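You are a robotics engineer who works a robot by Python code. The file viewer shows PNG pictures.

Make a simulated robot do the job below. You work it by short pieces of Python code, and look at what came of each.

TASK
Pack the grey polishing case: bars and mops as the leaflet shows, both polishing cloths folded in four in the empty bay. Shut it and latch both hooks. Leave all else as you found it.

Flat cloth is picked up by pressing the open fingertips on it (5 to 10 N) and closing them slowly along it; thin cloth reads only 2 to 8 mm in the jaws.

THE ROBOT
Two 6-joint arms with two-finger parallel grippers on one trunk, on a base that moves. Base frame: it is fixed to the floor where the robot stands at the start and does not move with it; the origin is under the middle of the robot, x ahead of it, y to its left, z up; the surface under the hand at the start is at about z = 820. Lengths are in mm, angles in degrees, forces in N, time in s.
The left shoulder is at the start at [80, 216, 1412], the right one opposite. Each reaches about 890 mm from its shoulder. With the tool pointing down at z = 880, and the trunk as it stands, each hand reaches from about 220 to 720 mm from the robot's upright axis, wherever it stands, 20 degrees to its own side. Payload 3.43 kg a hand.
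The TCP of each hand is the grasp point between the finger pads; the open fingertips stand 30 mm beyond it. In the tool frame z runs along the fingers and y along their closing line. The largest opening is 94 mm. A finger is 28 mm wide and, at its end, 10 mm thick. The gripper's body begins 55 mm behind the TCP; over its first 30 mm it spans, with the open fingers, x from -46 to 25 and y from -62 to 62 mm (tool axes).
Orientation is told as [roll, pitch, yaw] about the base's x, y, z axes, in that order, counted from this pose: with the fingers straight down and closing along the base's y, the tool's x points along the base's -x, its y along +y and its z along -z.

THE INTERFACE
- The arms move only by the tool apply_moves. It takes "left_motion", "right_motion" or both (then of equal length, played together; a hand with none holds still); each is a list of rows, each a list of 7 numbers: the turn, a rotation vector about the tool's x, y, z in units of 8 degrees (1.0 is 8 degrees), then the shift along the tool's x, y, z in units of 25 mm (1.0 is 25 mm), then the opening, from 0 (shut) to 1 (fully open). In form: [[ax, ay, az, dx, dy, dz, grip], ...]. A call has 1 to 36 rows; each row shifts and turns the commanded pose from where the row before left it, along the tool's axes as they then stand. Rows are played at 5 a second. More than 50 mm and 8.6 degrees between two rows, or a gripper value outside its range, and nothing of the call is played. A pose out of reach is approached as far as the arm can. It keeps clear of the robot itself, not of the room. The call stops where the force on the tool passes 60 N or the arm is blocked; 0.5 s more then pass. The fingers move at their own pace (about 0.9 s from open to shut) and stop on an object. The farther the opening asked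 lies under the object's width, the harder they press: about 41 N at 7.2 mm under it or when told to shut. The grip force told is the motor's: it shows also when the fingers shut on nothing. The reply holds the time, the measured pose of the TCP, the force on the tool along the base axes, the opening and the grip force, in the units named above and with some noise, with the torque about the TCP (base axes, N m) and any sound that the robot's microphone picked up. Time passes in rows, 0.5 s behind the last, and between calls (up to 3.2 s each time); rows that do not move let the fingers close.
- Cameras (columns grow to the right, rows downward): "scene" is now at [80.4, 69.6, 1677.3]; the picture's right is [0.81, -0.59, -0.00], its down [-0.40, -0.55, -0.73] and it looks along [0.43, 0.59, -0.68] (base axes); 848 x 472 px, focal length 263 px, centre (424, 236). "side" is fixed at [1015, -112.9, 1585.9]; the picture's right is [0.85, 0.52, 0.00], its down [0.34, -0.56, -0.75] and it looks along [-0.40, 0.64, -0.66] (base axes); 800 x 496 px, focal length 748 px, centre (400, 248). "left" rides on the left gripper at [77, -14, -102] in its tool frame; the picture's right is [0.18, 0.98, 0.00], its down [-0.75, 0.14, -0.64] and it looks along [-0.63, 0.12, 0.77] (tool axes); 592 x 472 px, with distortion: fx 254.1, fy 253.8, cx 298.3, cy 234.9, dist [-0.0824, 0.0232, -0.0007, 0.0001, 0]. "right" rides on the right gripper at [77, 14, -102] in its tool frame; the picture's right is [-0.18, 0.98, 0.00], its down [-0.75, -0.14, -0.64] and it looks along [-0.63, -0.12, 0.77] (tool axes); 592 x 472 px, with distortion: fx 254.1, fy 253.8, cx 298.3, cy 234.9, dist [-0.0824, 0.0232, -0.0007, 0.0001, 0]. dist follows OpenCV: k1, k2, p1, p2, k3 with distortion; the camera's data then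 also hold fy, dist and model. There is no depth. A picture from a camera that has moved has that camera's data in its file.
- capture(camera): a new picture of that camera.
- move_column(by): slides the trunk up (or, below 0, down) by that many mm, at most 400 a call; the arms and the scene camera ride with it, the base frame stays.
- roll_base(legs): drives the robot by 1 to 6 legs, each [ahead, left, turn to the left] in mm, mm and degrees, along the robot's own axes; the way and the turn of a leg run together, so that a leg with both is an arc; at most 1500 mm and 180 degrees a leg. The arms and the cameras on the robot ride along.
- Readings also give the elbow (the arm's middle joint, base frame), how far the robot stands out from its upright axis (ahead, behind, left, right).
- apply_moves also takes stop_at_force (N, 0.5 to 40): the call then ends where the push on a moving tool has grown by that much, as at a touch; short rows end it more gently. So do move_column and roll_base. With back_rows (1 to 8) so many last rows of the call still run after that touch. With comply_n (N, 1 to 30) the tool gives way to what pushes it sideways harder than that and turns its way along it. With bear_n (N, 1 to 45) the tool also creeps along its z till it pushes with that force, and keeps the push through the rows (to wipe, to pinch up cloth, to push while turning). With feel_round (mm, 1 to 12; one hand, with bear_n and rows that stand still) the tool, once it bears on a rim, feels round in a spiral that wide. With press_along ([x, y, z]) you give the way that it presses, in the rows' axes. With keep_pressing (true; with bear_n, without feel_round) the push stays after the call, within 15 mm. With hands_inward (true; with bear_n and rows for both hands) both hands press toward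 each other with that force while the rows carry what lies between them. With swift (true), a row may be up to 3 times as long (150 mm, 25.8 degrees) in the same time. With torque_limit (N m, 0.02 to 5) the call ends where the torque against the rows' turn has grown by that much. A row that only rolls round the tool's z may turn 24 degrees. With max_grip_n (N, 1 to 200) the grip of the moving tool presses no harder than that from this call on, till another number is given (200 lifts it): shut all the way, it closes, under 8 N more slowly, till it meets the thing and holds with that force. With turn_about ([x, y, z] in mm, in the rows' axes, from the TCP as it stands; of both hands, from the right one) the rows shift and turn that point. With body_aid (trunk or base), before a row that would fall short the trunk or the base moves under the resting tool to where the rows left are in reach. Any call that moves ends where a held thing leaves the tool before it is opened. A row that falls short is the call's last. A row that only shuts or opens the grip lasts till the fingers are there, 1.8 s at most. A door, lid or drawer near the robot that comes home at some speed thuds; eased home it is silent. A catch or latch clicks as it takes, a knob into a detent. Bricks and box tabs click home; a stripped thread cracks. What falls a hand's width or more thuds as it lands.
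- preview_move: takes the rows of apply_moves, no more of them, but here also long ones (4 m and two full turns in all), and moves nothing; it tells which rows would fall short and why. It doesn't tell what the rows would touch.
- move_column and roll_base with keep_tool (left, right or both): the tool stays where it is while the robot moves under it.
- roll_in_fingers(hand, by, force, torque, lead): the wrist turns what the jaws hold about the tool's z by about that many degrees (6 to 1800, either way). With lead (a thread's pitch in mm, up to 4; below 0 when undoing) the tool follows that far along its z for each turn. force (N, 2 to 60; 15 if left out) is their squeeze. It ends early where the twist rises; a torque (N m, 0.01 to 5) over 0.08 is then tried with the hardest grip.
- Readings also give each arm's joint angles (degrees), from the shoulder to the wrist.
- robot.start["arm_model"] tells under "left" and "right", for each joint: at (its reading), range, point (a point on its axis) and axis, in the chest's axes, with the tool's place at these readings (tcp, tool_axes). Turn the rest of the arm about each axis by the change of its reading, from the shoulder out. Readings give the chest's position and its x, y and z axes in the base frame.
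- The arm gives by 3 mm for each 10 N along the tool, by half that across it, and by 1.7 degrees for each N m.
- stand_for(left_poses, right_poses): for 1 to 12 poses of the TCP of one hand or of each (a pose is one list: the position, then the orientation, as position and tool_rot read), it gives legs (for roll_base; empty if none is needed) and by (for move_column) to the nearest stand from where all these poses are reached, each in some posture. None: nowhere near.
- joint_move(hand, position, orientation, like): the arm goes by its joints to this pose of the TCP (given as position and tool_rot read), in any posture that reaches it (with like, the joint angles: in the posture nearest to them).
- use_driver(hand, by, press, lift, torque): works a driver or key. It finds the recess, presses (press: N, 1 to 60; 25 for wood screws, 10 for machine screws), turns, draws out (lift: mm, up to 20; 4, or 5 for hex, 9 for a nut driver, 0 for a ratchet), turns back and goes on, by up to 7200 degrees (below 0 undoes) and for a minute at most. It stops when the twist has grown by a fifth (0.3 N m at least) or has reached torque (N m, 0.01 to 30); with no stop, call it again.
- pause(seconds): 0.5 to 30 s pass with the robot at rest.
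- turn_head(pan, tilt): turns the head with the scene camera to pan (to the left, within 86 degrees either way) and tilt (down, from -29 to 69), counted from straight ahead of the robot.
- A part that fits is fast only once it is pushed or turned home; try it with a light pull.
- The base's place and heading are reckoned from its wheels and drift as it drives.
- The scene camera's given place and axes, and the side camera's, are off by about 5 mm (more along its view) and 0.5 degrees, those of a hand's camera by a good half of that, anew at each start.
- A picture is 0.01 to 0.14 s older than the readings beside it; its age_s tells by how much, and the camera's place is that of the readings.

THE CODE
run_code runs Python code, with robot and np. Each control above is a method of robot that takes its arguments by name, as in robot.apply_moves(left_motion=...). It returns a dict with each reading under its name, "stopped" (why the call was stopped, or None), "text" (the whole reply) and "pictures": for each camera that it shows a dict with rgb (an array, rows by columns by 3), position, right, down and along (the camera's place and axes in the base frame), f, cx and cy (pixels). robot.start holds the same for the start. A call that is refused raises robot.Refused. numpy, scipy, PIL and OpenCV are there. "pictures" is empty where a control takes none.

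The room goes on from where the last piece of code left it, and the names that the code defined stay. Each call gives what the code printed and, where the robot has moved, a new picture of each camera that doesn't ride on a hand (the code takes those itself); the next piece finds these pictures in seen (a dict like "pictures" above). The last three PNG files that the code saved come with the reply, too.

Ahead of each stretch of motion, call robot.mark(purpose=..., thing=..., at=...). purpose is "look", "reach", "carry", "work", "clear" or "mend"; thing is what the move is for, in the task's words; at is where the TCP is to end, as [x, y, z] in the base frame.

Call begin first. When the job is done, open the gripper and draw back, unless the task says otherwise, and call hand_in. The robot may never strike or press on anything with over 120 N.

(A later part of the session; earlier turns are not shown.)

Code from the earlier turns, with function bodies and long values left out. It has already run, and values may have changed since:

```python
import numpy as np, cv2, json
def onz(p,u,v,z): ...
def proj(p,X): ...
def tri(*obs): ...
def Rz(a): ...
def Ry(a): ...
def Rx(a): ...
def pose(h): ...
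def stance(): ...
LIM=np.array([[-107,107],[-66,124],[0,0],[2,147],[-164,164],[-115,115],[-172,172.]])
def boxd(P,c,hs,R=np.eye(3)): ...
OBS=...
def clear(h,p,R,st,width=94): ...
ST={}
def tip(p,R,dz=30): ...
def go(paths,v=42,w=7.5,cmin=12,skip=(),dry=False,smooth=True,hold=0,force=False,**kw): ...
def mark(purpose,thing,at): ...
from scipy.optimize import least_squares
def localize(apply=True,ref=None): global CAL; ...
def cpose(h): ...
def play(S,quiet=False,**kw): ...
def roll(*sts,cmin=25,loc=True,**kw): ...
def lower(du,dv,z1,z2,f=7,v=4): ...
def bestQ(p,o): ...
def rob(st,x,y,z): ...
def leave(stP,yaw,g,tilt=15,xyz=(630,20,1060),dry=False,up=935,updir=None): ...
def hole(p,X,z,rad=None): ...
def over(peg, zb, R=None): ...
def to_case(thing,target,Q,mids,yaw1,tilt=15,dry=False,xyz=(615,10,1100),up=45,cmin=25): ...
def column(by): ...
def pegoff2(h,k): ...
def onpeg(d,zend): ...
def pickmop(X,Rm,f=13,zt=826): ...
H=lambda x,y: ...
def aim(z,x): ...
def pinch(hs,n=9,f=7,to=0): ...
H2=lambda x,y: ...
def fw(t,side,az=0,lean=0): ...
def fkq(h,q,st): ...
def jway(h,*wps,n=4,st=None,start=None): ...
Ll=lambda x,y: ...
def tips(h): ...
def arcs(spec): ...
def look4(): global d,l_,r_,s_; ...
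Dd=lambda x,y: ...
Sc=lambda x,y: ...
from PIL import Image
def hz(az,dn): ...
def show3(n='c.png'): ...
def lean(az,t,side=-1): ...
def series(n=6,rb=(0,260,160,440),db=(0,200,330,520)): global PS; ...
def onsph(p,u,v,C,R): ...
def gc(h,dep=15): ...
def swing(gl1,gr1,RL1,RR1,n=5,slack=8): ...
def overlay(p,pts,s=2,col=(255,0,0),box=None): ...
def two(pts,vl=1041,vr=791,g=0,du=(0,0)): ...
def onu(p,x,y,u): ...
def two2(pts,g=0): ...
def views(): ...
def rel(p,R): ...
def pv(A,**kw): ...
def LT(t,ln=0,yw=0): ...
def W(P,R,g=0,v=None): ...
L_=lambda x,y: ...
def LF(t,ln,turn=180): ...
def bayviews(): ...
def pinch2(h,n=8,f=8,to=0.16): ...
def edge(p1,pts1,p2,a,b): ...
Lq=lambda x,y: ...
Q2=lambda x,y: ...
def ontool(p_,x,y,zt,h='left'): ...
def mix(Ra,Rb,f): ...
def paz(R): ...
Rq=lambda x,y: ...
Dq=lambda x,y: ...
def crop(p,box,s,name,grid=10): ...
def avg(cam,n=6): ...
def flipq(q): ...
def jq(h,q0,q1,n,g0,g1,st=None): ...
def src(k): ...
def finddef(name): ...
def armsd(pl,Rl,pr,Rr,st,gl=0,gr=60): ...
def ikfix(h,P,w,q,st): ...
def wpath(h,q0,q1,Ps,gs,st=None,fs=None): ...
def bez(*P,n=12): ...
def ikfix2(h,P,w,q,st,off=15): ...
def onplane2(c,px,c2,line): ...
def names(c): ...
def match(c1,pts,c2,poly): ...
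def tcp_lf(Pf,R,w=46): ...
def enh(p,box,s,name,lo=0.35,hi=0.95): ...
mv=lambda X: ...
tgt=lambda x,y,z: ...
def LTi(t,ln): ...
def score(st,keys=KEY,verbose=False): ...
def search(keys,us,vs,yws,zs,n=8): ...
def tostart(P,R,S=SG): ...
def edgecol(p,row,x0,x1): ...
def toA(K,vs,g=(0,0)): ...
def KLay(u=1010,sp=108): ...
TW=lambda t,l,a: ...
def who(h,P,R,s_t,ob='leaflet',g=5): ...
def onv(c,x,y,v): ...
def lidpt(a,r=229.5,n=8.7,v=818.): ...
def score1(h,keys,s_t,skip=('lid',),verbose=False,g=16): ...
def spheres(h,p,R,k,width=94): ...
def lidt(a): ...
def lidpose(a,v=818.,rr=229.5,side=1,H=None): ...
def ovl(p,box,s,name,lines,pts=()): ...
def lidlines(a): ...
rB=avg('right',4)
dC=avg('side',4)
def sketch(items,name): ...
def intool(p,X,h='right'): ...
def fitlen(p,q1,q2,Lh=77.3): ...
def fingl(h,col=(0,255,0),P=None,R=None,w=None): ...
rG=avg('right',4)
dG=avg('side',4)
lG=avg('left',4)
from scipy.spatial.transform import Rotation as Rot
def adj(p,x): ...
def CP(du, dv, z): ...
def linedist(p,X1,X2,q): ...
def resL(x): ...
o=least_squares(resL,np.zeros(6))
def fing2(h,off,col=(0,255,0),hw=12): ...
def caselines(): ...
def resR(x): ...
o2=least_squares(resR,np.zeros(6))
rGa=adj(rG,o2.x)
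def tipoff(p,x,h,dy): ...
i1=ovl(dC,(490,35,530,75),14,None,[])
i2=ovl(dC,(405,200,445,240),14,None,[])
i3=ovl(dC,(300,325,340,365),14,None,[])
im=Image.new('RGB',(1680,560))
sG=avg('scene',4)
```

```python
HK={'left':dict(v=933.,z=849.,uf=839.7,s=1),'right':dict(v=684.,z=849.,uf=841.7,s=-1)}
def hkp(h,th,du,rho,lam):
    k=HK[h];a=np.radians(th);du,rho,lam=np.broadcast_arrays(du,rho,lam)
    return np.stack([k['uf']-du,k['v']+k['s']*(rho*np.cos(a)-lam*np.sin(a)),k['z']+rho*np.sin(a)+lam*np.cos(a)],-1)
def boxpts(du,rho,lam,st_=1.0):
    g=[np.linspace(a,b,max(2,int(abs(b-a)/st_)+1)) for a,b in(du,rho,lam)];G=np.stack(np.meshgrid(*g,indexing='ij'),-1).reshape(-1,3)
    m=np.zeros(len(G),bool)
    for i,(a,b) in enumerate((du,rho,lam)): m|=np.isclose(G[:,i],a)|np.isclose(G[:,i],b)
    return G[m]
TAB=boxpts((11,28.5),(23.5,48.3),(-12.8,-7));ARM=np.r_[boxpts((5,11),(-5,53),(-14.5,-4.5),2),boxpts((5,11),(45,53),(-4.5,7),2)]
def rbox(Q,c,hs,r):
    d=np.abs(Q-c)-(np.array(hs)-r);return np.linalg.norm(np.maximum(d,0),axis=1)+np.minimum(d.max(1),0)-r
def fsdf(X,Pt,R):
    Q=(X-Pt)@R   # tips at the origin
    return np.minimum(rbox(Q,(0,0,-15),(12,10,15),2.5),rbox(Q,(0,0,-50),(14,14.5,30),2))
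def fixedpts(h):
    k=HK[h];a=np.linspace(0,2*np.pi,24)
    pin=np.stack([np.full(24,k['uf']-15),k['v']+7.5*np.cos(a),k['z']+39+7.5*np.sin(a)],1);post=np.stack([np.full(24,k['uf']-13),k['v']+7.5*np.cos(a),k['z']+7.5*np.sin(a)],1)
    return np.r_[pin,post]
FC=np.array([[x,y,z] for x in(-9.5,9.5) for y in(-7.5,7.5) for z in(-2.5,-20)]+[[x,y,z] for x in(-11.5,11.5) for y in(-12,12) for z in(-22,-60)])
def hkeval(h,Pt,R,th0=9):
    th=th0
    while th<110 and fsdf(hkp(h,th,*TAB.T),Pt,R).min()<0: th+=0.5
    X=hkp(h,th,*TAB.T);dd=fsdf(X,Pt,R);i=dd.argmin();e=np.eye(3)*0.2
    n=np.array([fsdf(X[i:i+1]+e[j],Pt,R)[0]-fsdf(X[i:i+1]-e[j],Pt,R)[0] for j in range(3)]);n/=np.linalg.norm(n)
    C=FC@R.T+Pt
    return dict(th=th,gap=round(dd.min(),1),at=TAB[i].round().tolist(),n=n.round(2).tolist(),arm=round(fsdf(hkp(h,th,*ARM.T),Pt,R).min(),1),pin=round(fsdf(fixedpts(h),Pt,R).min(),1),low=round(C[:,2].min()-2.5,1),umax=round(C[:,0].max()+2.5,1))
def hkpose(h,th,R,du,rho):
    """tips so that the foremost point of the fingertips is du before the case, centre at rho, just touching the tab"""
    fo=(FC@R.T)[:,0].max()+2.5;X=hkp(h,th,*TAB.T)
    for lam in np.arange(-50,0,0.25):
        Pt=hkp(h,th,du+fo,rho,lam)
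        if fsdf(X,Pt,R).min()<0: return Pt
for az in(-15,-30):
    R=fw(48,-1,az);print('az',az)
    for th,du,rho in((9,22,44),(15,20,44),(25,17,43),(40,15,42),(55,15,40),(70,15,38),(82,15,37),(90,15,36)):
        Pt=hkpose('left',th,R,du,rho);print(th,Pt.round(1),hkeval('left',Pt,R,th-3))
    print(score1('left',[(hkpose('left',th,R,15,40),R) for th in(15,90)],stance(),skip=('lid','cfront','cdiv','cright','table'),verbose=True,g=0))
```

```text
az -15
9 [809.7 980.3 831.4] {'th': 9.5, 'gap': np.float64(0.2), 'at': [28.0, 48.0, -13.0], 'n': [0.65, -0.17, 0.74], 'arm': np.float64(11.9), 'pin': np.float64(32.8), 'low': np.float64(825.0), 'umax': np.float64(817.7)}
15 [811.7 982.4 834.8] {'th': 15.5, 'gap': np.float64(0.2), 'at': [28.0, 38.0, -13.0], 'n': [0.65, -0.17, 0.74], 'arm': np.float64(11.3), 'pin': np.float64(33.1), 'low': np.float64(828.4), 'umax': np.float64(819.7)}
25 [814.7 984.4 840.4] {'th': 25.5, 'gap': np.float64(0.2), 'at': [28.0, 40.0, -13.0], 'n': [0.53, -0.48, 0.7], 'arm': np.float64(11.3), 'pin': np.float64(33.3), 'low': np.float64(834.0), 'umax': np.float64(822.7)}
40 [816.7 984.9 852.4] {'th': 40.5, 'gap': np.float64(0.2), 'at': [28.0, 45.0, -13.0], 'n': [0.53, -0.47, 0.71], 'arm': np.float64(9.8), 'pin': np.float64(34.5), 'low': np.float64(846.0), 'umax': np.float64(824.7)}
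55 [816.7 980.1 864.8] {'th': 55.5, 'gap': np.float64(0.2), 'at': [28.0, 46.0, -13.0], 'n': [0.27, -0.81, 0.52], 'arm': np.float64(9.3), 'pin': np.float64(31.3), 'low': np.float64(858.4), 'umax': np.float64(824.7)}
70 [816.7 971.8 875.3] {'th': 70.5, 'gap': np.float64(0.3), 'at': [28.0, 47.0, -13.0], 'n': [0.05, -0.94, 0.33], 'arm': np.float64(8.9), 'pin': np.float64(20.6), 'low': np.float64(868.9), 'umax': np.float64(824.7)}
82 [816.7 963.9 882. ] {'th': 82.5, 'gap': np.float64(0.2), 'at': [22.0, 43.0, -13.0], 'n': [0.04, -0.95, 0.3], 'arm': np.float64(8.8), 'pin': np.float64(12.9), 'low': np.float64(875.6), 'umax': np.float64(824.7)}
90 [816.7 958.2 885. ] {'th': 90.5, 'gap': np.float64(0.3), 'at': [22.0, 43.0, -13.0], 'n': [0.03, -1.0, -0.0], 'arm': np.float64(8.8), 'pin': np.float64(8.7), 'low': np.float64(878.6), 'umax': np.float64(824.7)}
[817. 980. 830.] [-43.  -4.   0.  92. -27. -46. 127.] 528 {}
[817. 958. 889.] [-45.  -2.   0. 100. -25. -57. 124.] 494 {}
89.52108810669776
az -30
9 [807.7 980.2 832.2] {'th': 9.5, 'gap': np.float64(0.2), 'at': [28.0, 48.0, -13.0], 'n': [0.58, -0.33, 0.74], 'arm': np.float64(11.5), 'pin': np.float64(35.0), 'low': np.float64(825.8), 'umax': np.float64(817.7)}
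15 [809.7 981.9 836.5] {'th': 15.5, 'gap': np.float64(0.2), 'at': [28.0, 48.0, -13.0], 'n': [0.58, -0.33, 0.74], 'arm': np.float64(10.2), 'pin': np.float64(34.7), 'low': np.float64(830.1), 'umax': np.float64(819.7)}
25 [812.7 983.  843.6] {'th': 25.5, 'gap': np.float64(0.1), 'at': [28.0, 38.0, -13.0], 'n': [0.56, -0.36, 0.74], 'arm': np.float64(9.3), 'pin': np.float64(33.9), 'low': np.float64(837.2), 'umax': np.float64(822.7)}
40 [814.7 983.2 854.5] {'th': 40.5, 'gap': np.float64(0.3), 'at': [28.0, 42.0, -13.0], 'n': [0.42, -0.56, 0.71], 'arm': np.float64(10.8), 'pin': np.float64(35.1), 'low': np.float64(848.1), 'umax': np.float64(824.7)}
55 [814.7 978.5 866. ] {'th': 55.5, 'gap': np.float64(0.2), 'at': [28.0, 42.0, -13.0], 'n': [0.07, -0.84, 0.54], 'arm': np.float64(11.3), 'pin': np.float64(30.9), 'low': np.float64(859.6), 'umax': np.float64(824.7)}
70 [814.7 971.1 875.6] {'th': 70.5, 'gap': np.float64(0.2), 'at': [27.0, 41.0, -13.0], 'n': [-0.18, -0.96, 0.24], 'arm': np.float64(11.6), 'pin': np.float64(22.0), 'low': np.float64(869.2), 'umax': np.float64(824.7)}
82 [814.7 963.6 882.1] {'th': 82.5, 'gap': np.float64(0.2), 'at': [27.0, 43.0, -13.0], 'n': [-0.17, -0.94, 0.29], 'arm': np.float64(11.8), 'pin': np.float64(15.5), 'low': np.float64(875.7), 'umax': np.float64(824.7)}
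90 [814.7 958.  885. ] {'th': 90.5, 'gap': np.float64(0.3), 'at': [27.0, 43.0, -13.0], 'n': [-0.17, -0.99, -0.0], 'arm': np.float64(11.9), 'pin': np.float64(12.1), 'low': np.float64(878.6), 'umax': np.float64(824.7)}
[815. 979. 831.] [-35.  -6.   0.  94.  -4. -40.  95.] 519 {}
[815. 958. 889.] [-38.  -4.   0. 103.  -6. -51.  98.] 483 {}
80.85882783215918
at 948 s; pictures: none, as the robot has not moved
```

```python
# leaflet in the hands' present frame
TLp=np.array([781.5,697.,1089.]);BLp=np.array([630.,699.,825.]);dz_=(TLp-BLp);Ln=np.linalg.norm(dz_);dz_/=Ln;ny=np.array([0,1.,0]);nx=np.cross(ny,dz_);nx/=np.linalg.norm(nx);ny=np.cross(dz_,nx)
OBS['leaflet']=((TLp+BLp)/2-ny*208+nx*1+np.array([0,2,0]),np.array([2.,208,Ln/2+1]),np.stack([nx,ny,dz_],1))
OBS['lid']=(np.array([951.,810,859]),np.array([110.5,200,39.5]),np.eye(3))
def RZt(a): return Rz(a)
def fr(t,az,roll,side=1): return fw(t,side,az)@Rz(roll)
res=[]
for t in(35,42,48,53):
  for az in(-45,-52,-60,-68):
    for ro in(-30,-15,0,15,30):
        R=fr(t,az,ro);ok=True;out=[]
        for th,du,rho in((9,None,34),(45,14,36),(90,14,34)):
            if du is None:
                best=None
                for du_ in range(28,12,-2):
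                    Pt=hkpose('right',th,R,du_,rho)
                    if Pt is None: break
                    if (FC@R.T+Pt)[:,2].min()-2.5<825: break
                    best=(du_,Pt)
                if best is None: ok=False;break
                du0,Pt=best
            else: Pt=hkpose('right',th,R,du,rho)
            if Pt is None: ok=False;break
            k=clear('right',tip(Pt,R),R,stance(),0)
            if k is None: ok=False;break
            mm=np.minimum(k['q']-LIM[:,0],LIM[:,1]-k['q']);mm[2]=99
            e=hkeval('right',Pt,R,th-2)
            big=k['P'][:-20]
            out.append((round(k['c']['leaflet']),round(boxd(big,*OBS['lid']).min()),round(boxd(big,*OBS['table']).min()),round(mm.min()),e['n'],float(e['pin'])))
        if ok and min(o[0] for o in out)>3: print(t,az,ro,'du0',du0,out)
```

```text
35 -68 0 du0 28 [(17, 29, 55, 19, [0.97, 0.01, 0.25], 21.5), (6, 28, 61, 22, [0.93, 0.37, 0.0], 17.2), (4, 50, 105, 24, [0.15, 0.85, -0.51], 12.4)]
35 -68 15 du0 28 [(18, 35, 54, 3, [0.94, -0.1, 0.31], 19.3), (6, 22, 60, 7, [0.92, 0.39, -0.01], 13.0), (7, 43, 104, 8, [-0.04, 0.83, -0.55], 9.2)]
35 -68 30 du0 28 [(16, 27, 57, -5, [0.96, -0.06, 0.29], 17.9), (6, 13, 59, -8, [0.27, 0.84, -0.47], 12.5), (5, 40, 103, -7, [0.2, 0.85, -0.5], 10.8)]
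42 -60 -15 du0 28 [(15, 13, 44, 36, [0.89, -0.06, 0.45], 23.2), (4, 13, 48, 40, [0.94, 0.28, 0.21], 21.0), (5, 56, 92, 39, [0.74, 0.65, -0.17], 14.9)]
42 -68 -30 du0 28 [(20, 0, 47, 40, [0.96, 0.06, 0.28], 19.9), (18, -1, 50, 42, [0.66, 0.67, -0.33], 13.6), (8, 43, 93, 34, [0.66, 0.67, -0.33], 14.9)]
42 -68 -15 du0 28 [(27, 8, 44, 27, [0.94, -0.03, 0.34], 21.2), (18, 12, 48, 31, [0.82, 0.54, -0.17], 16.5), (13, 53, 92, 34, [0.82, 0.54, -0.17], 15.4)]
42 -68 0 du0 28 [(27, 20, 43, 12, [0.97, 0.13, 0.22], 22.5), (19, 26, 49, 16, [0.93, 0.37, 0.0], 16.9), (13, 45, 93, 19, [-0.09, 0.75, -0.66], 13.6)]
42 -68 30 du0 28 [(14, 30, 46, 1, [0.97, 0.17, 0.19], 17.7), (19, 16, 47, -2, [0.86, 0.49, -0.12], 12.3), (4, 33, 91, -4, [0.22, 0.78, -0.58], 11.1)]
48 -60 -15 du0 28 [(20, 8, 33, 29, [0.92, 0.15, 0.37], 22.5), (14, 4, 38, 33, [0.91, 0.4, 0.12], 20.1), (8, 47, 82, 36, [0.75, 0.63, -0.19], 15.1)]
48 -60 0 du0 28 [(20, 15, 33, 14, [0.88, 0.02, 0.47], 24.5), (14, 17, 39, 18, [0.9, 0.41, 0.1], 22.5), (7, 54, 83, 21, [0.86, 0.5, -0.01], 14.3)]
48 -68 -30 du0 28 [(27, -5, 36, 37, [0.93, 0.01, 0.38], 19.2), (28, -13, 39, 40, [0.85, 0.51, -0.17], 12.8), (13, 31, 83, 37, [0.68, 0.63, -0.37], 15.1)]
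48 -68 -15 du0 28 [(29, -1, 33, 21, [0.96, 0.13, 0.26], 21.8), (28, 2, 38, 25, [0.96, 0.26, 0.13], 14.7), (15, 46, 82, 29, [0.83, 0.52, -0.19], 15.5)]
48 -68 0 du0 28 [(31, 11, 33, 6, [0.92, -0.01, 0.39], 22.6), (29, 17, 39, 10, [0.94, 0.34, 0.04], 16.7), (15, 42, 83, 14, [0.3, 0.72, -0.62], 13.8)]
48 -68 30 du0 28 [(18, 31, 35, 7, [0.96, 0.14, 0.25], 17.8), (26, 17, 36, 4, [0.91, 0.42, -0.05], 13.8), (5, 28, 80, 0, [0.25, 0.72, -0.64], 11.5)]
53 -60 -30 du0 28 [(18, 14, 28, 38, [0.83, -0.01, 0.56], 20.1), (20, 0, 30, 42, [0.91, 0.35, 0.2], 19.4), (5, 26, 74, 45, [0.6, 0.69, -0.4], 14.7)]
53 -60 -15 du0 28 [(23, 6, 24, 23, [0.86, 0.06, 0.5], 22.1), (20, -3, 29, 27, [0.92, 0.26, 0.3], 20.4), (9, 38, 73, 31, [0.76, 0.62, -0.21], 15.1)]
53 -60 0 du0 28 [(23, 10, 23, 8, [0.9, 0.17, 0.4], 24.2), (20, 10, 30, 12, [0.9, 0.41, 0.13], 22.2), (9, 52, 74, 16, [0.87, 0.5, 0.0], 14.3)]
53 -68 -30 du0 28 [(32, -6, 28, 31, [0.89, -0.0, 0.45], 18.8), (32, -19, 30, 35, [0.9, 0.42, -0.07], 13.5), (17, 21, 74, 39, [0.69, 0.6, -0.4], 15.3)]
53 -68 -15 du0 28 [(33, -9, 24, 16, [0.91, 0.03, 0.41], 21.0), (36, -7, 29, 20, [0.87, 0.48, -0.15], 14.6), (18, 37, 73, 25, [0.84, 0.51, -0.21], 15.6)]
53 -68 0 du0 28 [(35, 3, 23, 1, [0.94, 0.11, 0.33], 22.4), (36, 9, 30, 4, [0.95, 0.25, 0.17], 16.4), (18, 40, 74, 10, [0.93, 0.37, 0.0], 12.8)]
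53 -68 30 du0 28 [(23, 33, 27, 12, [0.92, 0.05, 0.4], 18.0), (26, 19, 27, 10, [0.92, 0.05, 0.4], 15.9), (8, 24, 71, 4, [0.27, 0.67, -0.69], 12.0)]
at 948 s; pictures: none, as the robot has not moved
```

```python
def fp(beta,phi,psi=0,cam=1): return Rx(-beta)@Ry(-phi)@Rz(psi)@aim((0,0,-1),(cam,0,0))
print(fp(28,10).round(2), LIM)
def pinchpose(th,R,dep=7,uc=813.,h='right'):
    c=hkp(h,th,HK[h]['uf']-uc,35.9,-9.9);return c+R[:,2]*dep
for cam in(1,-1):
  for beta in(22,30,38):
    for phi in(0,8,16):
      for psi in(0,12):
        R=fp(beta,phi,psi,cam);out=[]
        for th in(9,50,90):
            Pt=pinchpose(th,R);k=clear('right',tip(Pt,R),R,stance(),30)
            if k is None: out=None;break
            mm=np.minimum(k['q']-LIM[:,0],LIM[:,1]-k['q']);mm[2]=99;big=k['P'][:-20]
            out.append((round(k['c']['leaflet']),round(boxd(big,*OBS['lid']).min()),round(mm.min()),int(mm.argmin())))
        if out and min(min(o[:2]) for o in out)>0: print(cam,beta,phi,psi,out,k['q'].round())
```

```text
[[ 1.   0.   0.2]
 [ 0.1 -0.9 -0.5]
 [ 0.1  0.5 -0.9]] [[-107.  107.]
 [ -66.  124.]
 [   0.    0.]
 [   2.  147.]
 [-164.  164.]
 [-115.  115.]
 [-172.  172.]]
1 22 0 0 [(1, 8, 5, 6), (4, 29, 6, 6), (22, 43, 5, 6)] [   9.    8.    0.   97.  -22. -102.  167.]
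1 22 0 12 [(1, 15, 17, 6), (4, 33, 17, 5), (22, 46, 13, 5)] [   9.    8.    0.   97.  -22. -102.  155.]
1 30 0 0 [(27, 2, 1, 6), (31, 19, 3, 6), (34, 33, 1, 6)] [   5.    8.    0.   96.  -30. -100.  171.]
1 30 0 12 [(27, 11, 13, 6), (31, 24, 15, 6), (35, 36, 13, 6)] [   5.    8.    0.   96.  -30. -100.  159.]
1 30 8 0 [(21, 15, 2, 6), (17, 28, 4, 6), (19, 39, 2, 6)] [  5.   3.   0. 101. -29. -93. 170.]
1 30 8 12 [(21, 22, 14, 6), (17, 33, 16, 6), (23, 43, 14, 6)] [  5.   3.   0. 101. -29. -93. 158.]
1 30 16 0 [(6, 28, 3, 6), (4, 37, 4, 6), (5, 46, 3, 6)] [  6.  -2.   0. 106. -27. -84. 169.]
1 30 16 12 [(6, 33, 15, 6), (4, 42, 16, 6), (11, 51, 15, 6)] [  6.  -2.   0. 106. -27. -84. 157.]
1 38 0 0 [(51, 2, -4, 6), (44, 10, -1, 6), (42, 22, -2, 6)] [  1.   7.   0.  93. -38. -98. 174.]
1 38 0 12 [(51, 7, 8, 6), (44, 16, 11, 6), (46, 26, 10, 6)] [  1.   7.   0.  93. -38. -98. 162.]
1 38 8 0 [(41, 14, -3, 6), (29, 20, -1, 6), (28, 30, -2, 6)] [  1.   2.   0.  99. -38. -91. 174.]
1 38 8 12 [(41, 19, 9, 6), (31, 27, 11, 6), (34, 35, 10, 6)] [  1.   2.   0.  99. -38. -91. 162.]
1 38 16 0 [(25, 27, -2, 6), (15, 31, 0, 6), (15, 38, -1, 6)] [  2.  -3.   0. 103. -37. -82. 173.]
1 38 16 12 [(25, 31, 10, 6), (20, 38, 12, 6), (21, 44, 11, 6)] [  2.  -3.   0. 103. -37. -82. 161.]
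-1 30 0 0 [(12, 3, 23, 5), (10, 20, 19, 5), (28, 33, 15, 5)] [   5.    8.    0.   96.  -30. -100.   -9.]
-1 30 8 0 [(2, 13, 31, 5), (1, 28, 26, 5), (18, 40, 22, 5)] [  5.   3.   0. 101. -29. -93. -10.]
-1 38 8 0 [(15, 5, 32, 5), (14, 21, 28, 5), (28, 30, 24, 5)] [  1.   2.   0.  99. -38. -91.  -6.]
-1 38 16 0 [(3, 15, 41, 5), (4, 32, 37, 5), (15, 39, 33, 5)] [  2.  -3.   0. 103. -37. -82.  -7.]
at 948 s; pictures: none, as the robot has not moved
```

```python
RR_=fp(33,8,7);RL_=fw(48,-1,-20)
G9=pinchpose(9,RR_);preR=G9-RR_[:,2]*42+[-3,0,0]
L9=hkpose('left',9,RL_,22,44);preL=np.array([788,988,839.])
print(G9,preR,L9)
P0=tips('right');R0=pose('right')[1]
K=[(tips('left')+[1,-1,-2],pose('left')[1],P0-R0[:,2]*24+[0,0,-2],R0),
   ((742,1034,915),RL_,(797,790,912),mix(R0,RR_,0.22)),
   ((758,1018,888),RL_,(797,745,912),mix(R0,RR_,0.62)),
   ((775,1001,858),RL_,(803,700,900),mix(R0,RR_,0.94)),
   (preL,RL_,preR,RR_)]
A={'left':[W(k[0],k[1],0,v_) for k,v_ in zip(K,(12,28,28,24,14))],'right':[W(k[2],k[3],g_,v_) for k,g_,v_ in zip(K,(0.28,0.3,0.38,0.46,0.48),(12,28,28,24,14))]}
S=go(A,v=28,dry=True,skip=('lid','cfront','cdiv','cright','table'))
for i in range(len(S['right'])):
    k1=clear('right',S['right'][i][0],S['right'][i][1],stance(),S['right'][i][2]*94);k2=clear('left',S['left'][i][0],S['left'][i][1],stance(),0)
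    D_=np.linalg.norm(k1['P'][:,None,:3]-k2['P'][None,:,:3],axis=2)-k1['P'][:,None,3]-k2['P'][None,:,3]
    print(i,(S['right'][i][0]+30*S['right'][i][1][:,2]).round(),k1['q'].round(),{n:round(c) for n,c in k1['c'].items() if c<45 and n[0]!='c'},{n:round(c) for n,c in k2['c'].items() if c<45 and n[0]!='c'},round(D_.min()))
print(pv(A,v=28))
```

```text
[814.  643.2 839. ] [805.1 665.9 873.9] [809.  980.3 831.7]
check {'left': {'rows': 18, 'clear': (172, 'leaflet2', 17), 'D': 501, 'bad': []}, 'right': {'rows': 18, 'clear': (8, 'leafsup', 17), 'D': 490, 'bad': []}, 'arms': 66}
0 [838. 809. 888.] [  2. -22.   0. 105.   1. -16.  88.] {'lid': 3, 'table': 44} {} 99
1 [830. 809. 891.] [  2. -23.   0. 107.   2. -16.  88.] {'lid': 9} {} 92
2 [819. 808. 896.] [  3. -25.   0. 109.   3. -16.  86.] {'lid': 19} {} 84
3 [810. 801. 902.] [ -2. -26.   0. 112. -22. -23. 117.] {'lid': 29} {} 76
4 [803. 793. 908.] [ -6. -26.   0. 115. -33. -32. 132.] {'lid': 38} {} 73
5 [799. 785. 911.] [ -8. -25.   0. 117. -37. -41. 140.] {'lid': 42} {} 78
6 [798. 775. 912.] [-10. -23.   0. 118. -39. -49. 145.] {'lid': 43} {} 70
7 [798. 765. 912.] [-10. -21.   0. 118. -39. -58. 149.] {'lid': 42} {} 66
8 [797. 756. 912.] [-10. -18.   0. 118. -39. -65. 152.] {'lid': 42} {} 67
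9 [798. 746. 911.] [ -9. -15.   0. 117. -38. -72. 155.] {'lid': 41} {} 72
10 [799. 734. 909.] [ -8. -12.   0. 115. -37. -78. 157.] {'leaflet': 42, 'lid': 38} {} 78
11 [800. 722. 906.] [ -6.  -8.   0. 113. -36. -84. 159.] {'leaflet': 34, 'lid': 35} {'table': 44} 85
12 [802. 710. 902.] [ -3.  -4.   0. 110. -35. -89. 161.] {'leaflet': 29, 'lid': 31} {'table': 36} 91
13 [802. 699. 898.] [ -1.  -1.   0. 107. -34. -93. 163.] {'leaflet': 25, 'leafsup': 42, 'lid': 28} {'table': 29} 97
14 [804. 688. 891.] [  1.  -0.   0. 105. -33. -93. 164.] {'leaflet': 21, 'leafsup': 30, 'lid': 23} {'table': 22} 101
15 [804. 677. 882.] [  3.   0.   0. 103. -33. -92. 164.] {'leaflet': 18, 'leafsup': 19, 'lid': 19, 'table': 43} {'table': 16} 105
16 [805. 669. 876.] [  4.   1.   0. 102. -32. -91. 164.] {'leaflet': 18, 'leafsup': 11, 'lid': 18, 'table': 37} {'lid': 44, 'table': 12} 108
17 [805. 666. 874.] [  4.   1.   0. 101. -32. -91. 164.] {'leaflet': 19, 'leafsup': 8, 'lid': 18, 'table': 35} {'lid': 43, 'table': 10} 109
every row is in reach
at 948 s; pictures: scene, side
```

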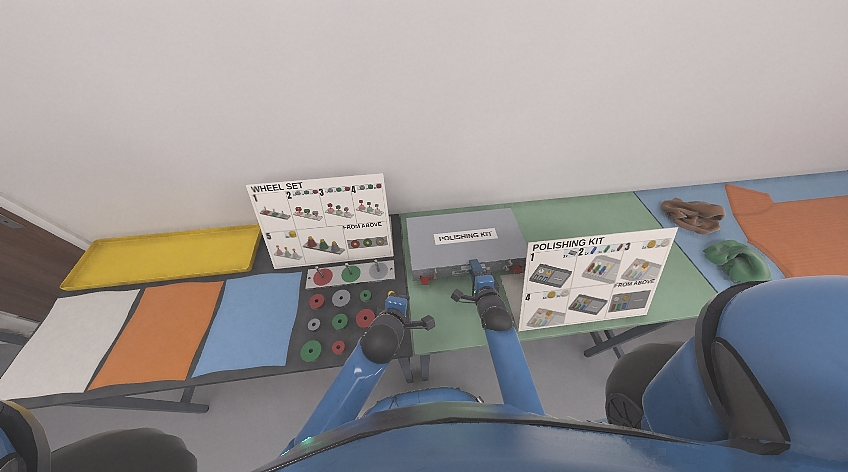

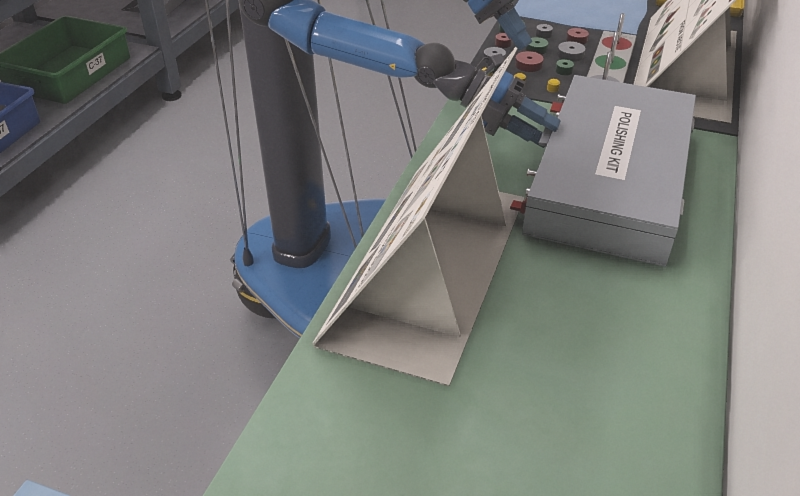

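```python
ovl(dG,(460,100,560,240),8,'a.png',[])
sb=onz(dG,505,225.2,822);print('support foot',sb, 'top',onv(dG,481.3,118,sb[1]))
print(onz(rB,105,330,822),onz(rB,107.5,300,822))
ovl(rB,(0,240,170,420),6,'b.png',[([sb-[2.5,11,0],onv(dG,481.3,118,sb[1])-[2.5,11,0]],(255,255,0))],[(hkp('right',9,28.5,r_,-7),(0,255,0)) for r_ in(23.5,48.3)]+[(hkp('right',9,13,0,0),(0,255,0))])
```

```text
support foot [816.1 627.8 822. ] top [ 762.4  627.8 1009.3]
[781.4 572.  822. ] [817.1 621.2 822. ]
at 948 s; pictures: a.png, b.png
```

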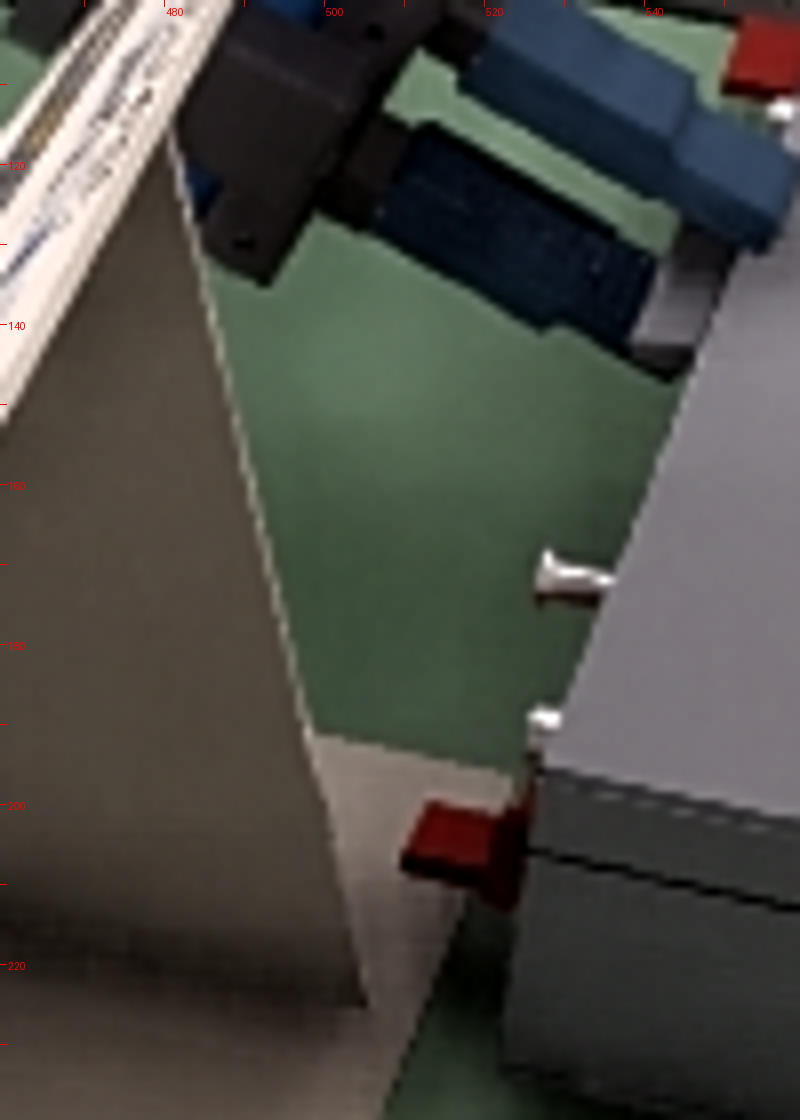

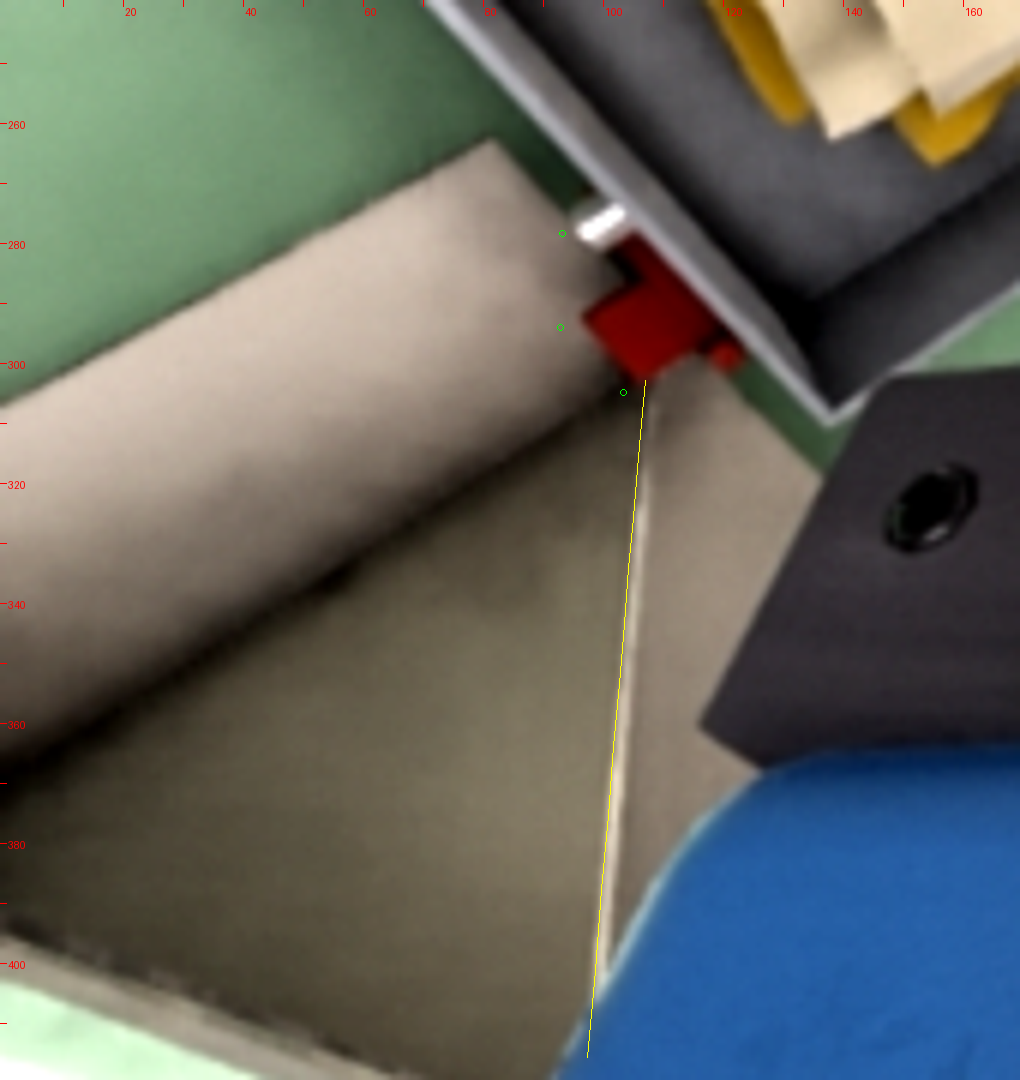

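```python
e_=np.array([760-813.6,0,1009-822.]);e_/=np.linalg.norm(e_);n_=np.cross([0,1,0],e_)
OBS['leafsup']=(np.array([786.8,616.,915.5])-n_*25,np.array([25.,1.5,98]),np.stack([n_,[0,1,0],e_],1));print(n_)
Rm=fw(54,1)
K=[(tips('left')+[1,-1,-2],pose('left')[1],P0-R0[:,2]*24+[0,0,-2],fw(64,1)),
   ((742,1034,915),RL_,(799,795,910),mix(Rm,RR_,0.08)),
   ((758,1018,888),RL_,(797,748,912),mix(Rm,RR_,0.55)),
   ((775,1001,858),RL_,(803,700,900),mix(Rm,RR_,0.93)),
   (preL,RL_,preR,RR_)]
A={'left':[W(k[0],k[1],0,v_) for k,v_ in zip(K,(12,28,28,24,14))],'right':[W(k[2],k[3],g_,v_) for k,g_,v_ in zip(K,(0.28,0.28,0.34,0.40,0.40),(12,28,28,24,14))]}
S=go(A,v=28,dry=True,skip=('lid','cfront','cdiv','cright','table'))
for i in range(len(S['right'])):
    k1=clear('right',S['right'][i][0],S['right'][i][1],stance(),S['right'][i][2]*94)
    print(i,(S['right'][i][0]+30*S['right'][i][1][:,2]).round(),k1['q'].round(),{n:round(c) for n,c in k1['c'].items() if c<45 and n[0]!='c'})
t_=pv(A,v=28);print(t_)
assert 'every row' in t_
mark('reach','hooks of the polishing case',tip(L9,RL_))
r=go(A,v=28,skip=('lid','cfront','cdiv','cright','table'))
rH=avg('right',4);dH=avg('side',4);lH=avg('left',4);sH=avg('scene',4)
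def hooklines(h,th,off=(0,0,0),col=(255,255,0)):
    L=[];o_=np.array(off,float)
    for du in(11,28.5): L.append(([hkp(h,th,du,r_,l_)+o_ for r_,l_ in((23.5,-7),(48.3,-7),(48.3,-12.8),(23.5,-12.8),(23.5,-7))],col))
    for r_,l_ in((23.5,-7),(48.3,-7),(48.3,-12.8),(23.5,-12.8)): L.append(([hkp(h,th,du,r_,l_)+o_ for du in(11,28.5)],col))
    a=np.linspace(0,2*np.pi,13);k=HK[h]
    for du,dz in((14.5,39),(12.5,0)): L.append(([np.array([k['uf']-du,k['v']+7.5*np.cos(x),k['z']+dz+7.5*np.sin(x)])+o_ for x in a],col))
    return L
ovl(lH,(170,40,400,260),5,'a.png',hooklines('left',9))
ovl(rH,(120,40,460,330),4,'b.png',hooklines('right',9))
ovl(dH,(460,60,600,240),6,'c.png',[])
```

```text
[ 1.  -0.   0.3]
check {'left': {'rows': 18, 'clear': (172, 'leaflet2', 17), 'D': 501, 'bad': []}, 'right': {'rows': 18, 'clear': (18, 'leaflet', 15), 'D': 490, 'bad': []}, 'arms': 78}
0 [838. 809. 888.] [  2. -22.   0. 106.   1. -16.  89.] {'lid': 3, 'table': 44}
1 [829. 809. 891.] [  2. -23.   0. 108.   1. -19.  89.] {'lid': 9}
2 [818. 807. 897.] [  2. -25.   0. 112.   1. -23.  88.] {'lid': 19}
3 [808. 800. 903.] [  1. -25.   0. 117.  -5. -35.  97.] {'lid': 29}
4 [801. 792. 908.] [  0. -24.   0. 120. -10. -45. 105.] {'lid': 36}
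5 [799. 782. 911.] [ -2. -23.   0. 121. -18. -50. 117.] {'lid': 38}
6 [799. 773. 911.] [ -4. -21.   0. 121. -23. -56. 126.] {'lid': 38}
7 [799. 764. 911.] [ -6. -19.   0. 120. -27. -63. 134.] {'lid': 38}
8 [798. 755. 912.] [ -6. -17.   0. 120. -30. -69. 140.] {'lid': 38}
9 [798. 745. 911.] [ -6. -14.   0. 118. -32. -75. 146.] {'lid': 38}
10 [799. 733. 908.] [ -6. -11.   0. 116. -33. -80. 150.] {'leaflet': 38, 'lid': 35}
11 [800. 722. 905.] [ -4.  -8.   0. 114. -33. -85. 154.] {'leaflet': 32, 'lid': 32}
12 [802. 710. 903.] [ -3.  -4.   0. 111. -33. -90. 158.] {'leaflet': 28, 'lid': 30}
13 [802. 699. 898.] [ -1.  -1.   0. 108. -33. -93. 162.] {'leaflet': 24, 'lid': 27}
14 [804. 688. 891.] [  1.  -0.   0. 106. -33. -93. 163.] {'leaflet': 21, 'lid': 22}
15 [804. 677. 882.] [  3.   0.   0. 103. -32. -92. 163.] {'leaflet': 18, 'leafsup': 34, 'lid': 19}
16 [805. 669. 876.] [  4.   1.   0. 102. -32. -91. 164.] {'leaflet': 18, 'leafsup': 25, 'lid': 19, 'table': 39}
17 [805. 666. 874.] [  4.   1.   0. 101. -32. -91. 164.] {'leaflet': 19, 'leafsup': 22, 'lid': 18, 'table': 37}
every row is in reach
left [766.8 996.4 858.7] [-47.8   0.   70. ] w 0.0 g 31.7 F [ 0.  -0.7  2.8]
right [801.9 683.5 898.6] [  34.     2.9 -169.7] w 36.4 g 0.1 F [ 1.9  1.6 -0.3]
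t 952.7 stopped None stance [ 324.7 1023.8    1.6 1399.1]
  > left joints allow a turn about the tool's z of: [290.0, -50.0]
  > right joints allow a turn about the tool's z of: [0.0, -330.0]
  > stops so far: 1
at 953 s; pictures: scene, side, a.png, b.png, c.png
```

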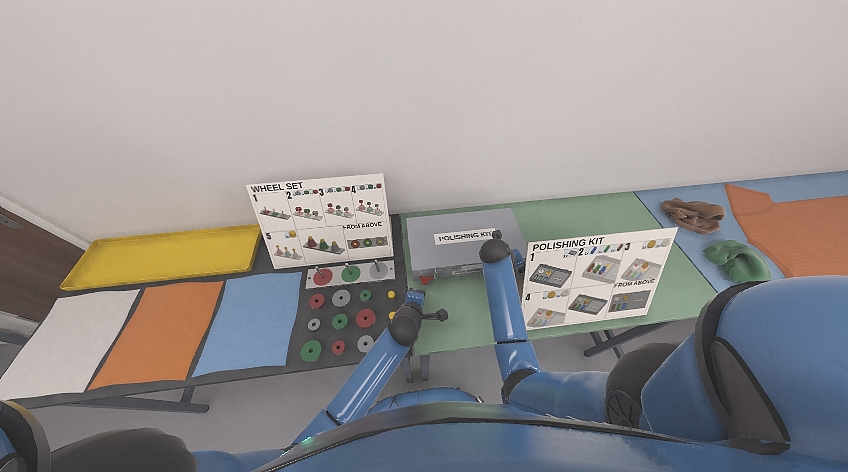

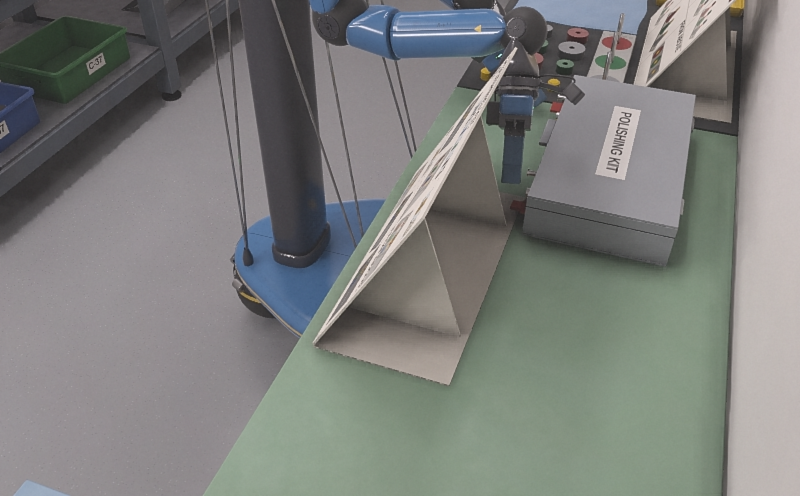

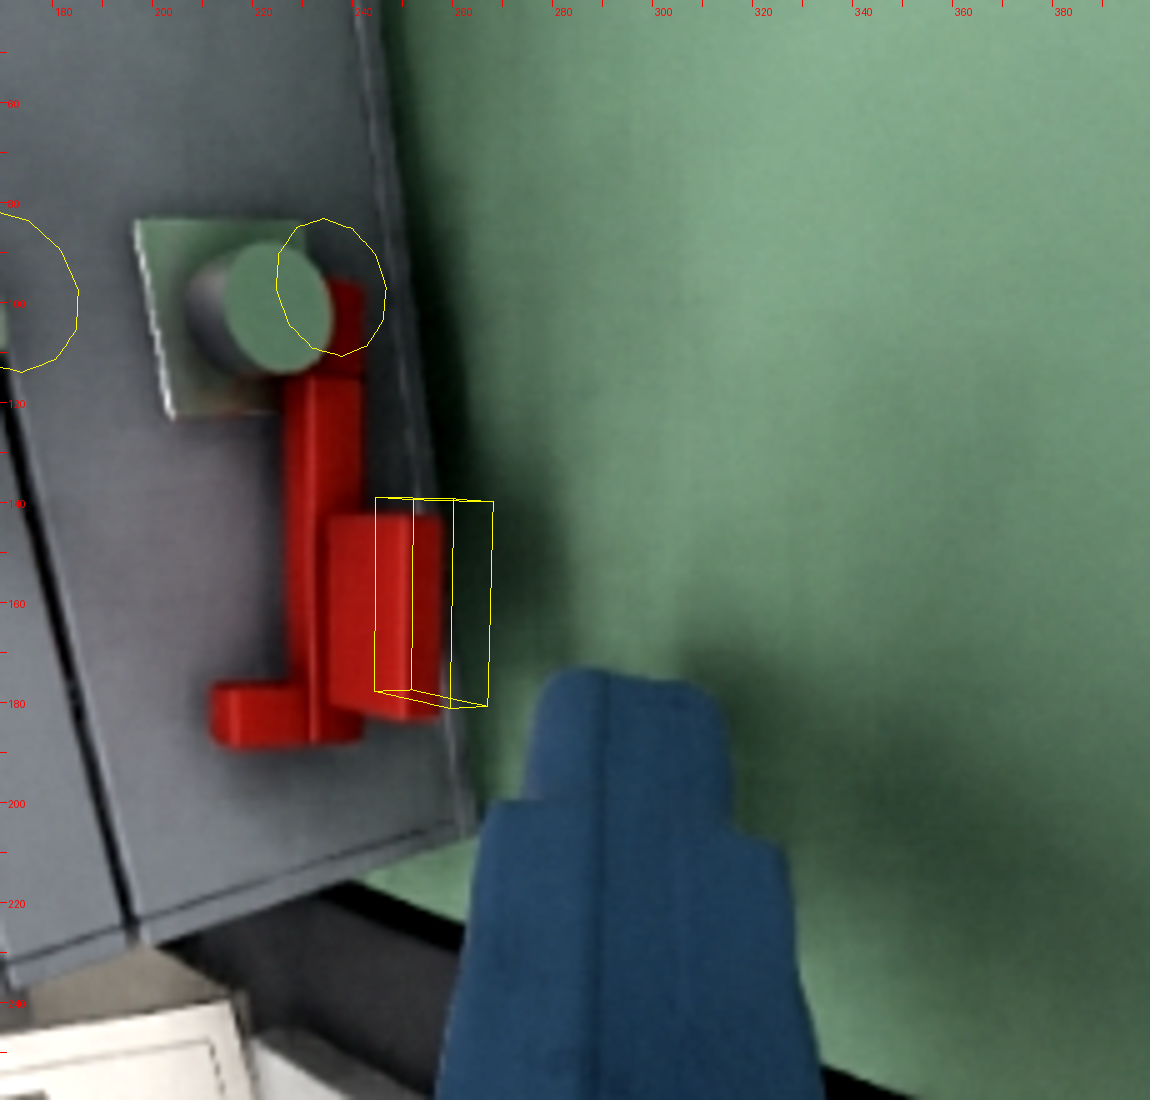

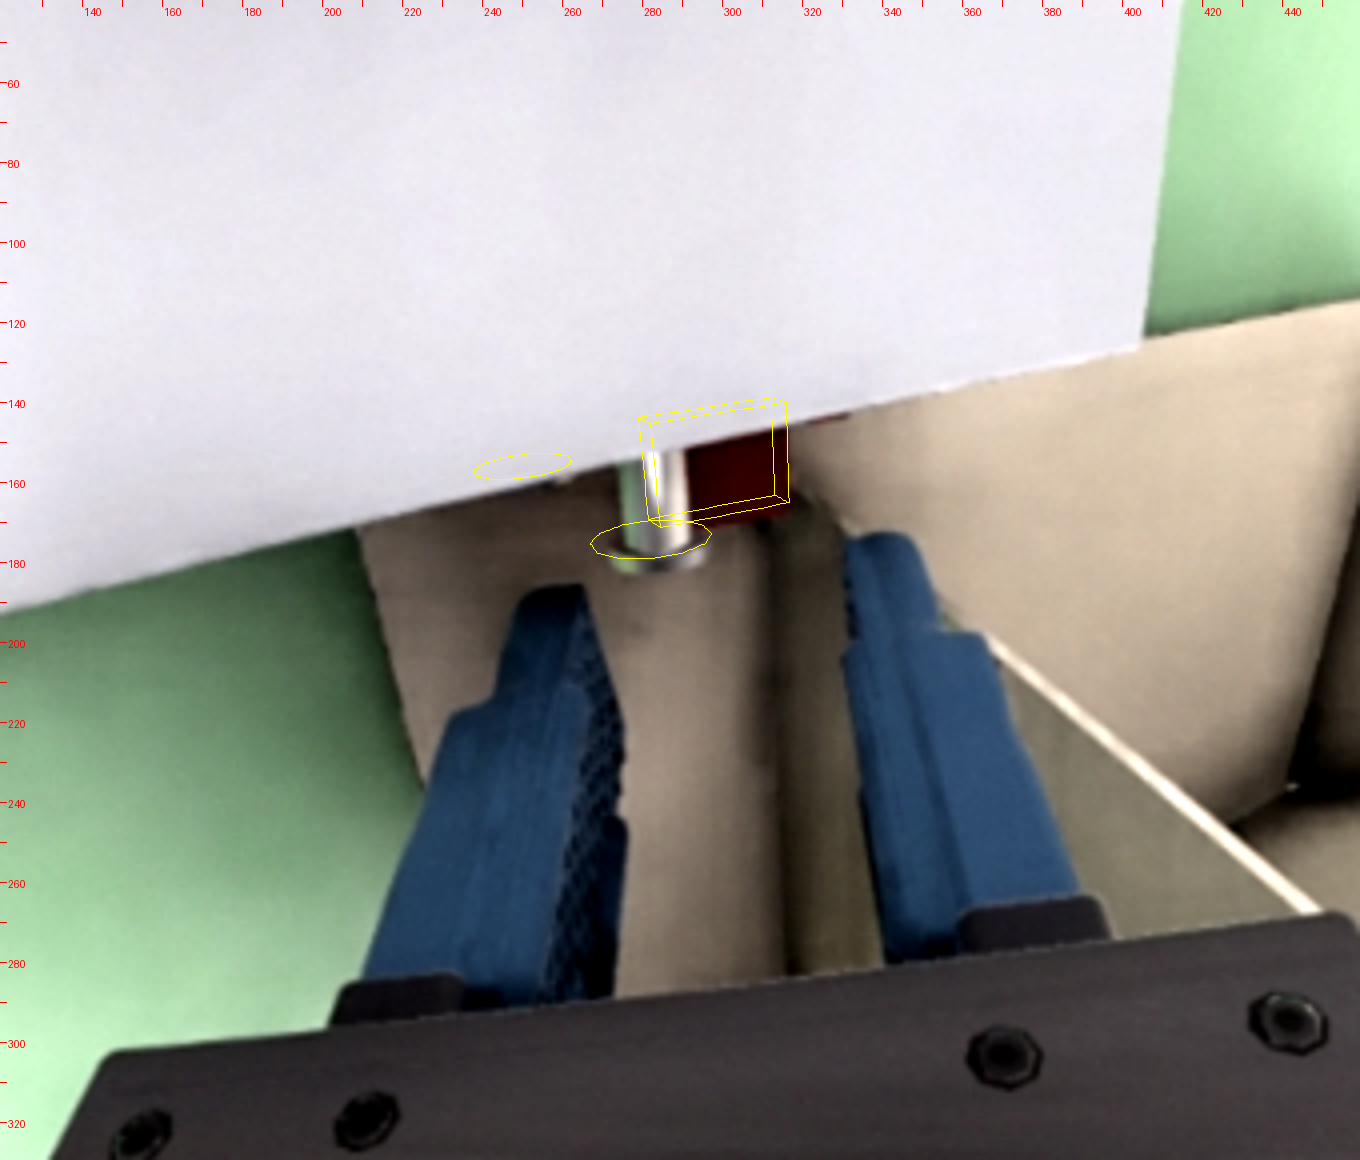

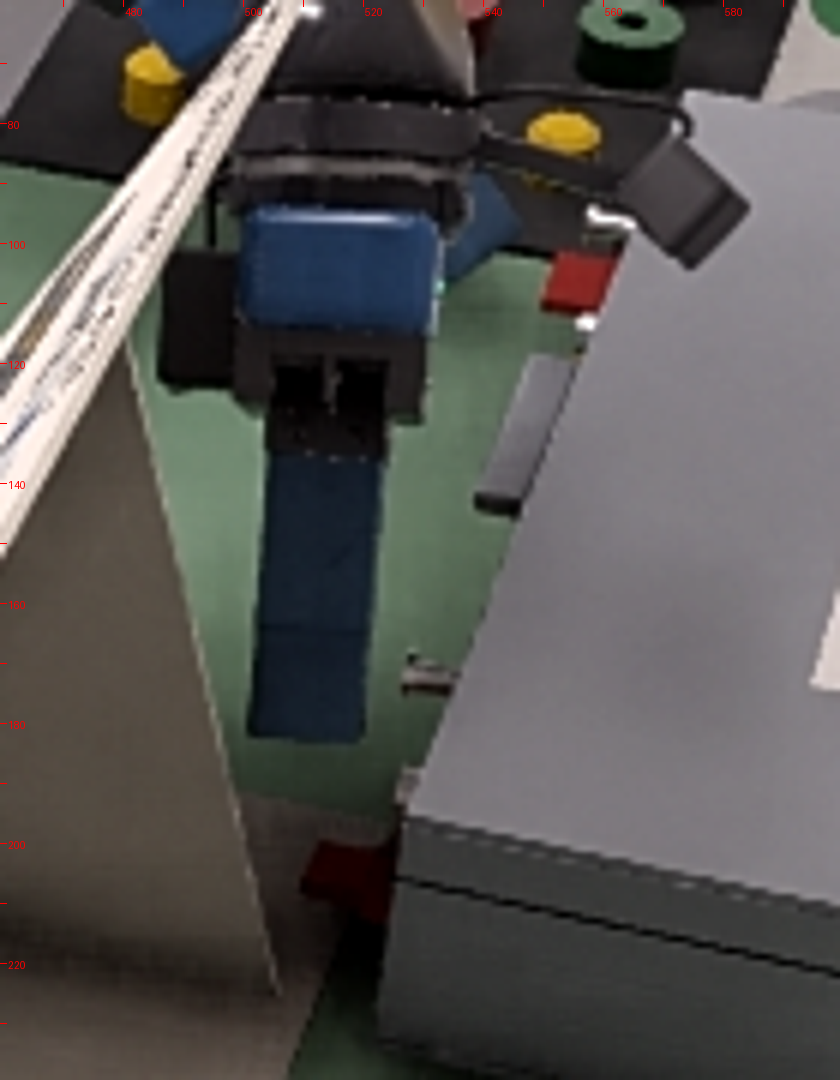

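```python
for n,qg,qh in(('post',(273.3,35.6),(225.3,101)),('tab top in',(291.3,65),(250.3,142.5)),('tab top out',(289.8,96.2),(250,183.3)),('tab bot in',(295.7,66.5),(257.8,143)),('tab bot out',(294,96.2),(257.8,182.8)),('case bottom',(291.3,126),(264.8,206.5)),('seam',(247.5,131.2),(196.5,229)),('tip',(263.8,101),(215.5,188.5))):
    X,e=tri((lG,*qg),(lH,*qh));print(n,X.round(1),np.round(e,1))
P,R=pose('left');print(R.round(2),tips('left'),P+30*R[:,2])
for x in(-14,14):
    for y in(-10,0,10): print(x,y,proj(lH,P+R@np.array([x,y,30])).round(1),proj(lH,P+R@np.array([x,y,10])).round(1))
ovl(lH,(250,150,350,300),8,'a.png',fing2('left',(0,0,0),hw=14))
ovl(rH,(220,130,400,300),6,'b.png',fing2('right',(0,0,0),hw=14))
ovl(dH,(485,140,545,230),12,'c.png',fing2('right',(2.5,11,-1.5),hw=14)+hooklines('right',9,(2.5,11,-1.5)))
```

```text
post [829.8 934.5 855.2] [0.3 0.3]
tab top in [812.5 958.3 852.3] [0.2 0.2]
tab top out [813.2 982.3 855.3] [0.1 0.1]
tab bot in [812.3 959.2 847.3] [0.2 0.2]
tab bot out [812.2 982.6 850.6] [0.3 0.3]
case bottom [ 839.2 1009.7  829.3] [0.4 0.4]
seam [ 838.9 1009.9  885.5] [0.2 0.2]
tip [831.7 985.1 869.8] [0.1 0.1]
[[-0.3 -0.6  0.7]
 [-0.9  0.2 -0.2]
 [ 0.  -0.7 -0.7]] [788. 988. 839.] [787.7 988.8 838.5]
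-14 -10 [[279.1 210.9]] [[276.9 231.1]]
-14 0 [[294.9 213.3]] [[294.4 233.6]]
-14 10 [[310.4 215.7]] [[311.6 236.1]]
14 -10 [[285.9 170.1]] [[284.3 187.9]]
14 0 [[303.6 173.1]] [[304.1 191.1]]
14 10 [[320.9 176.1]] [[323.6 194.3]]
at 953 s; pictures: a.png, b.png, c.png
```

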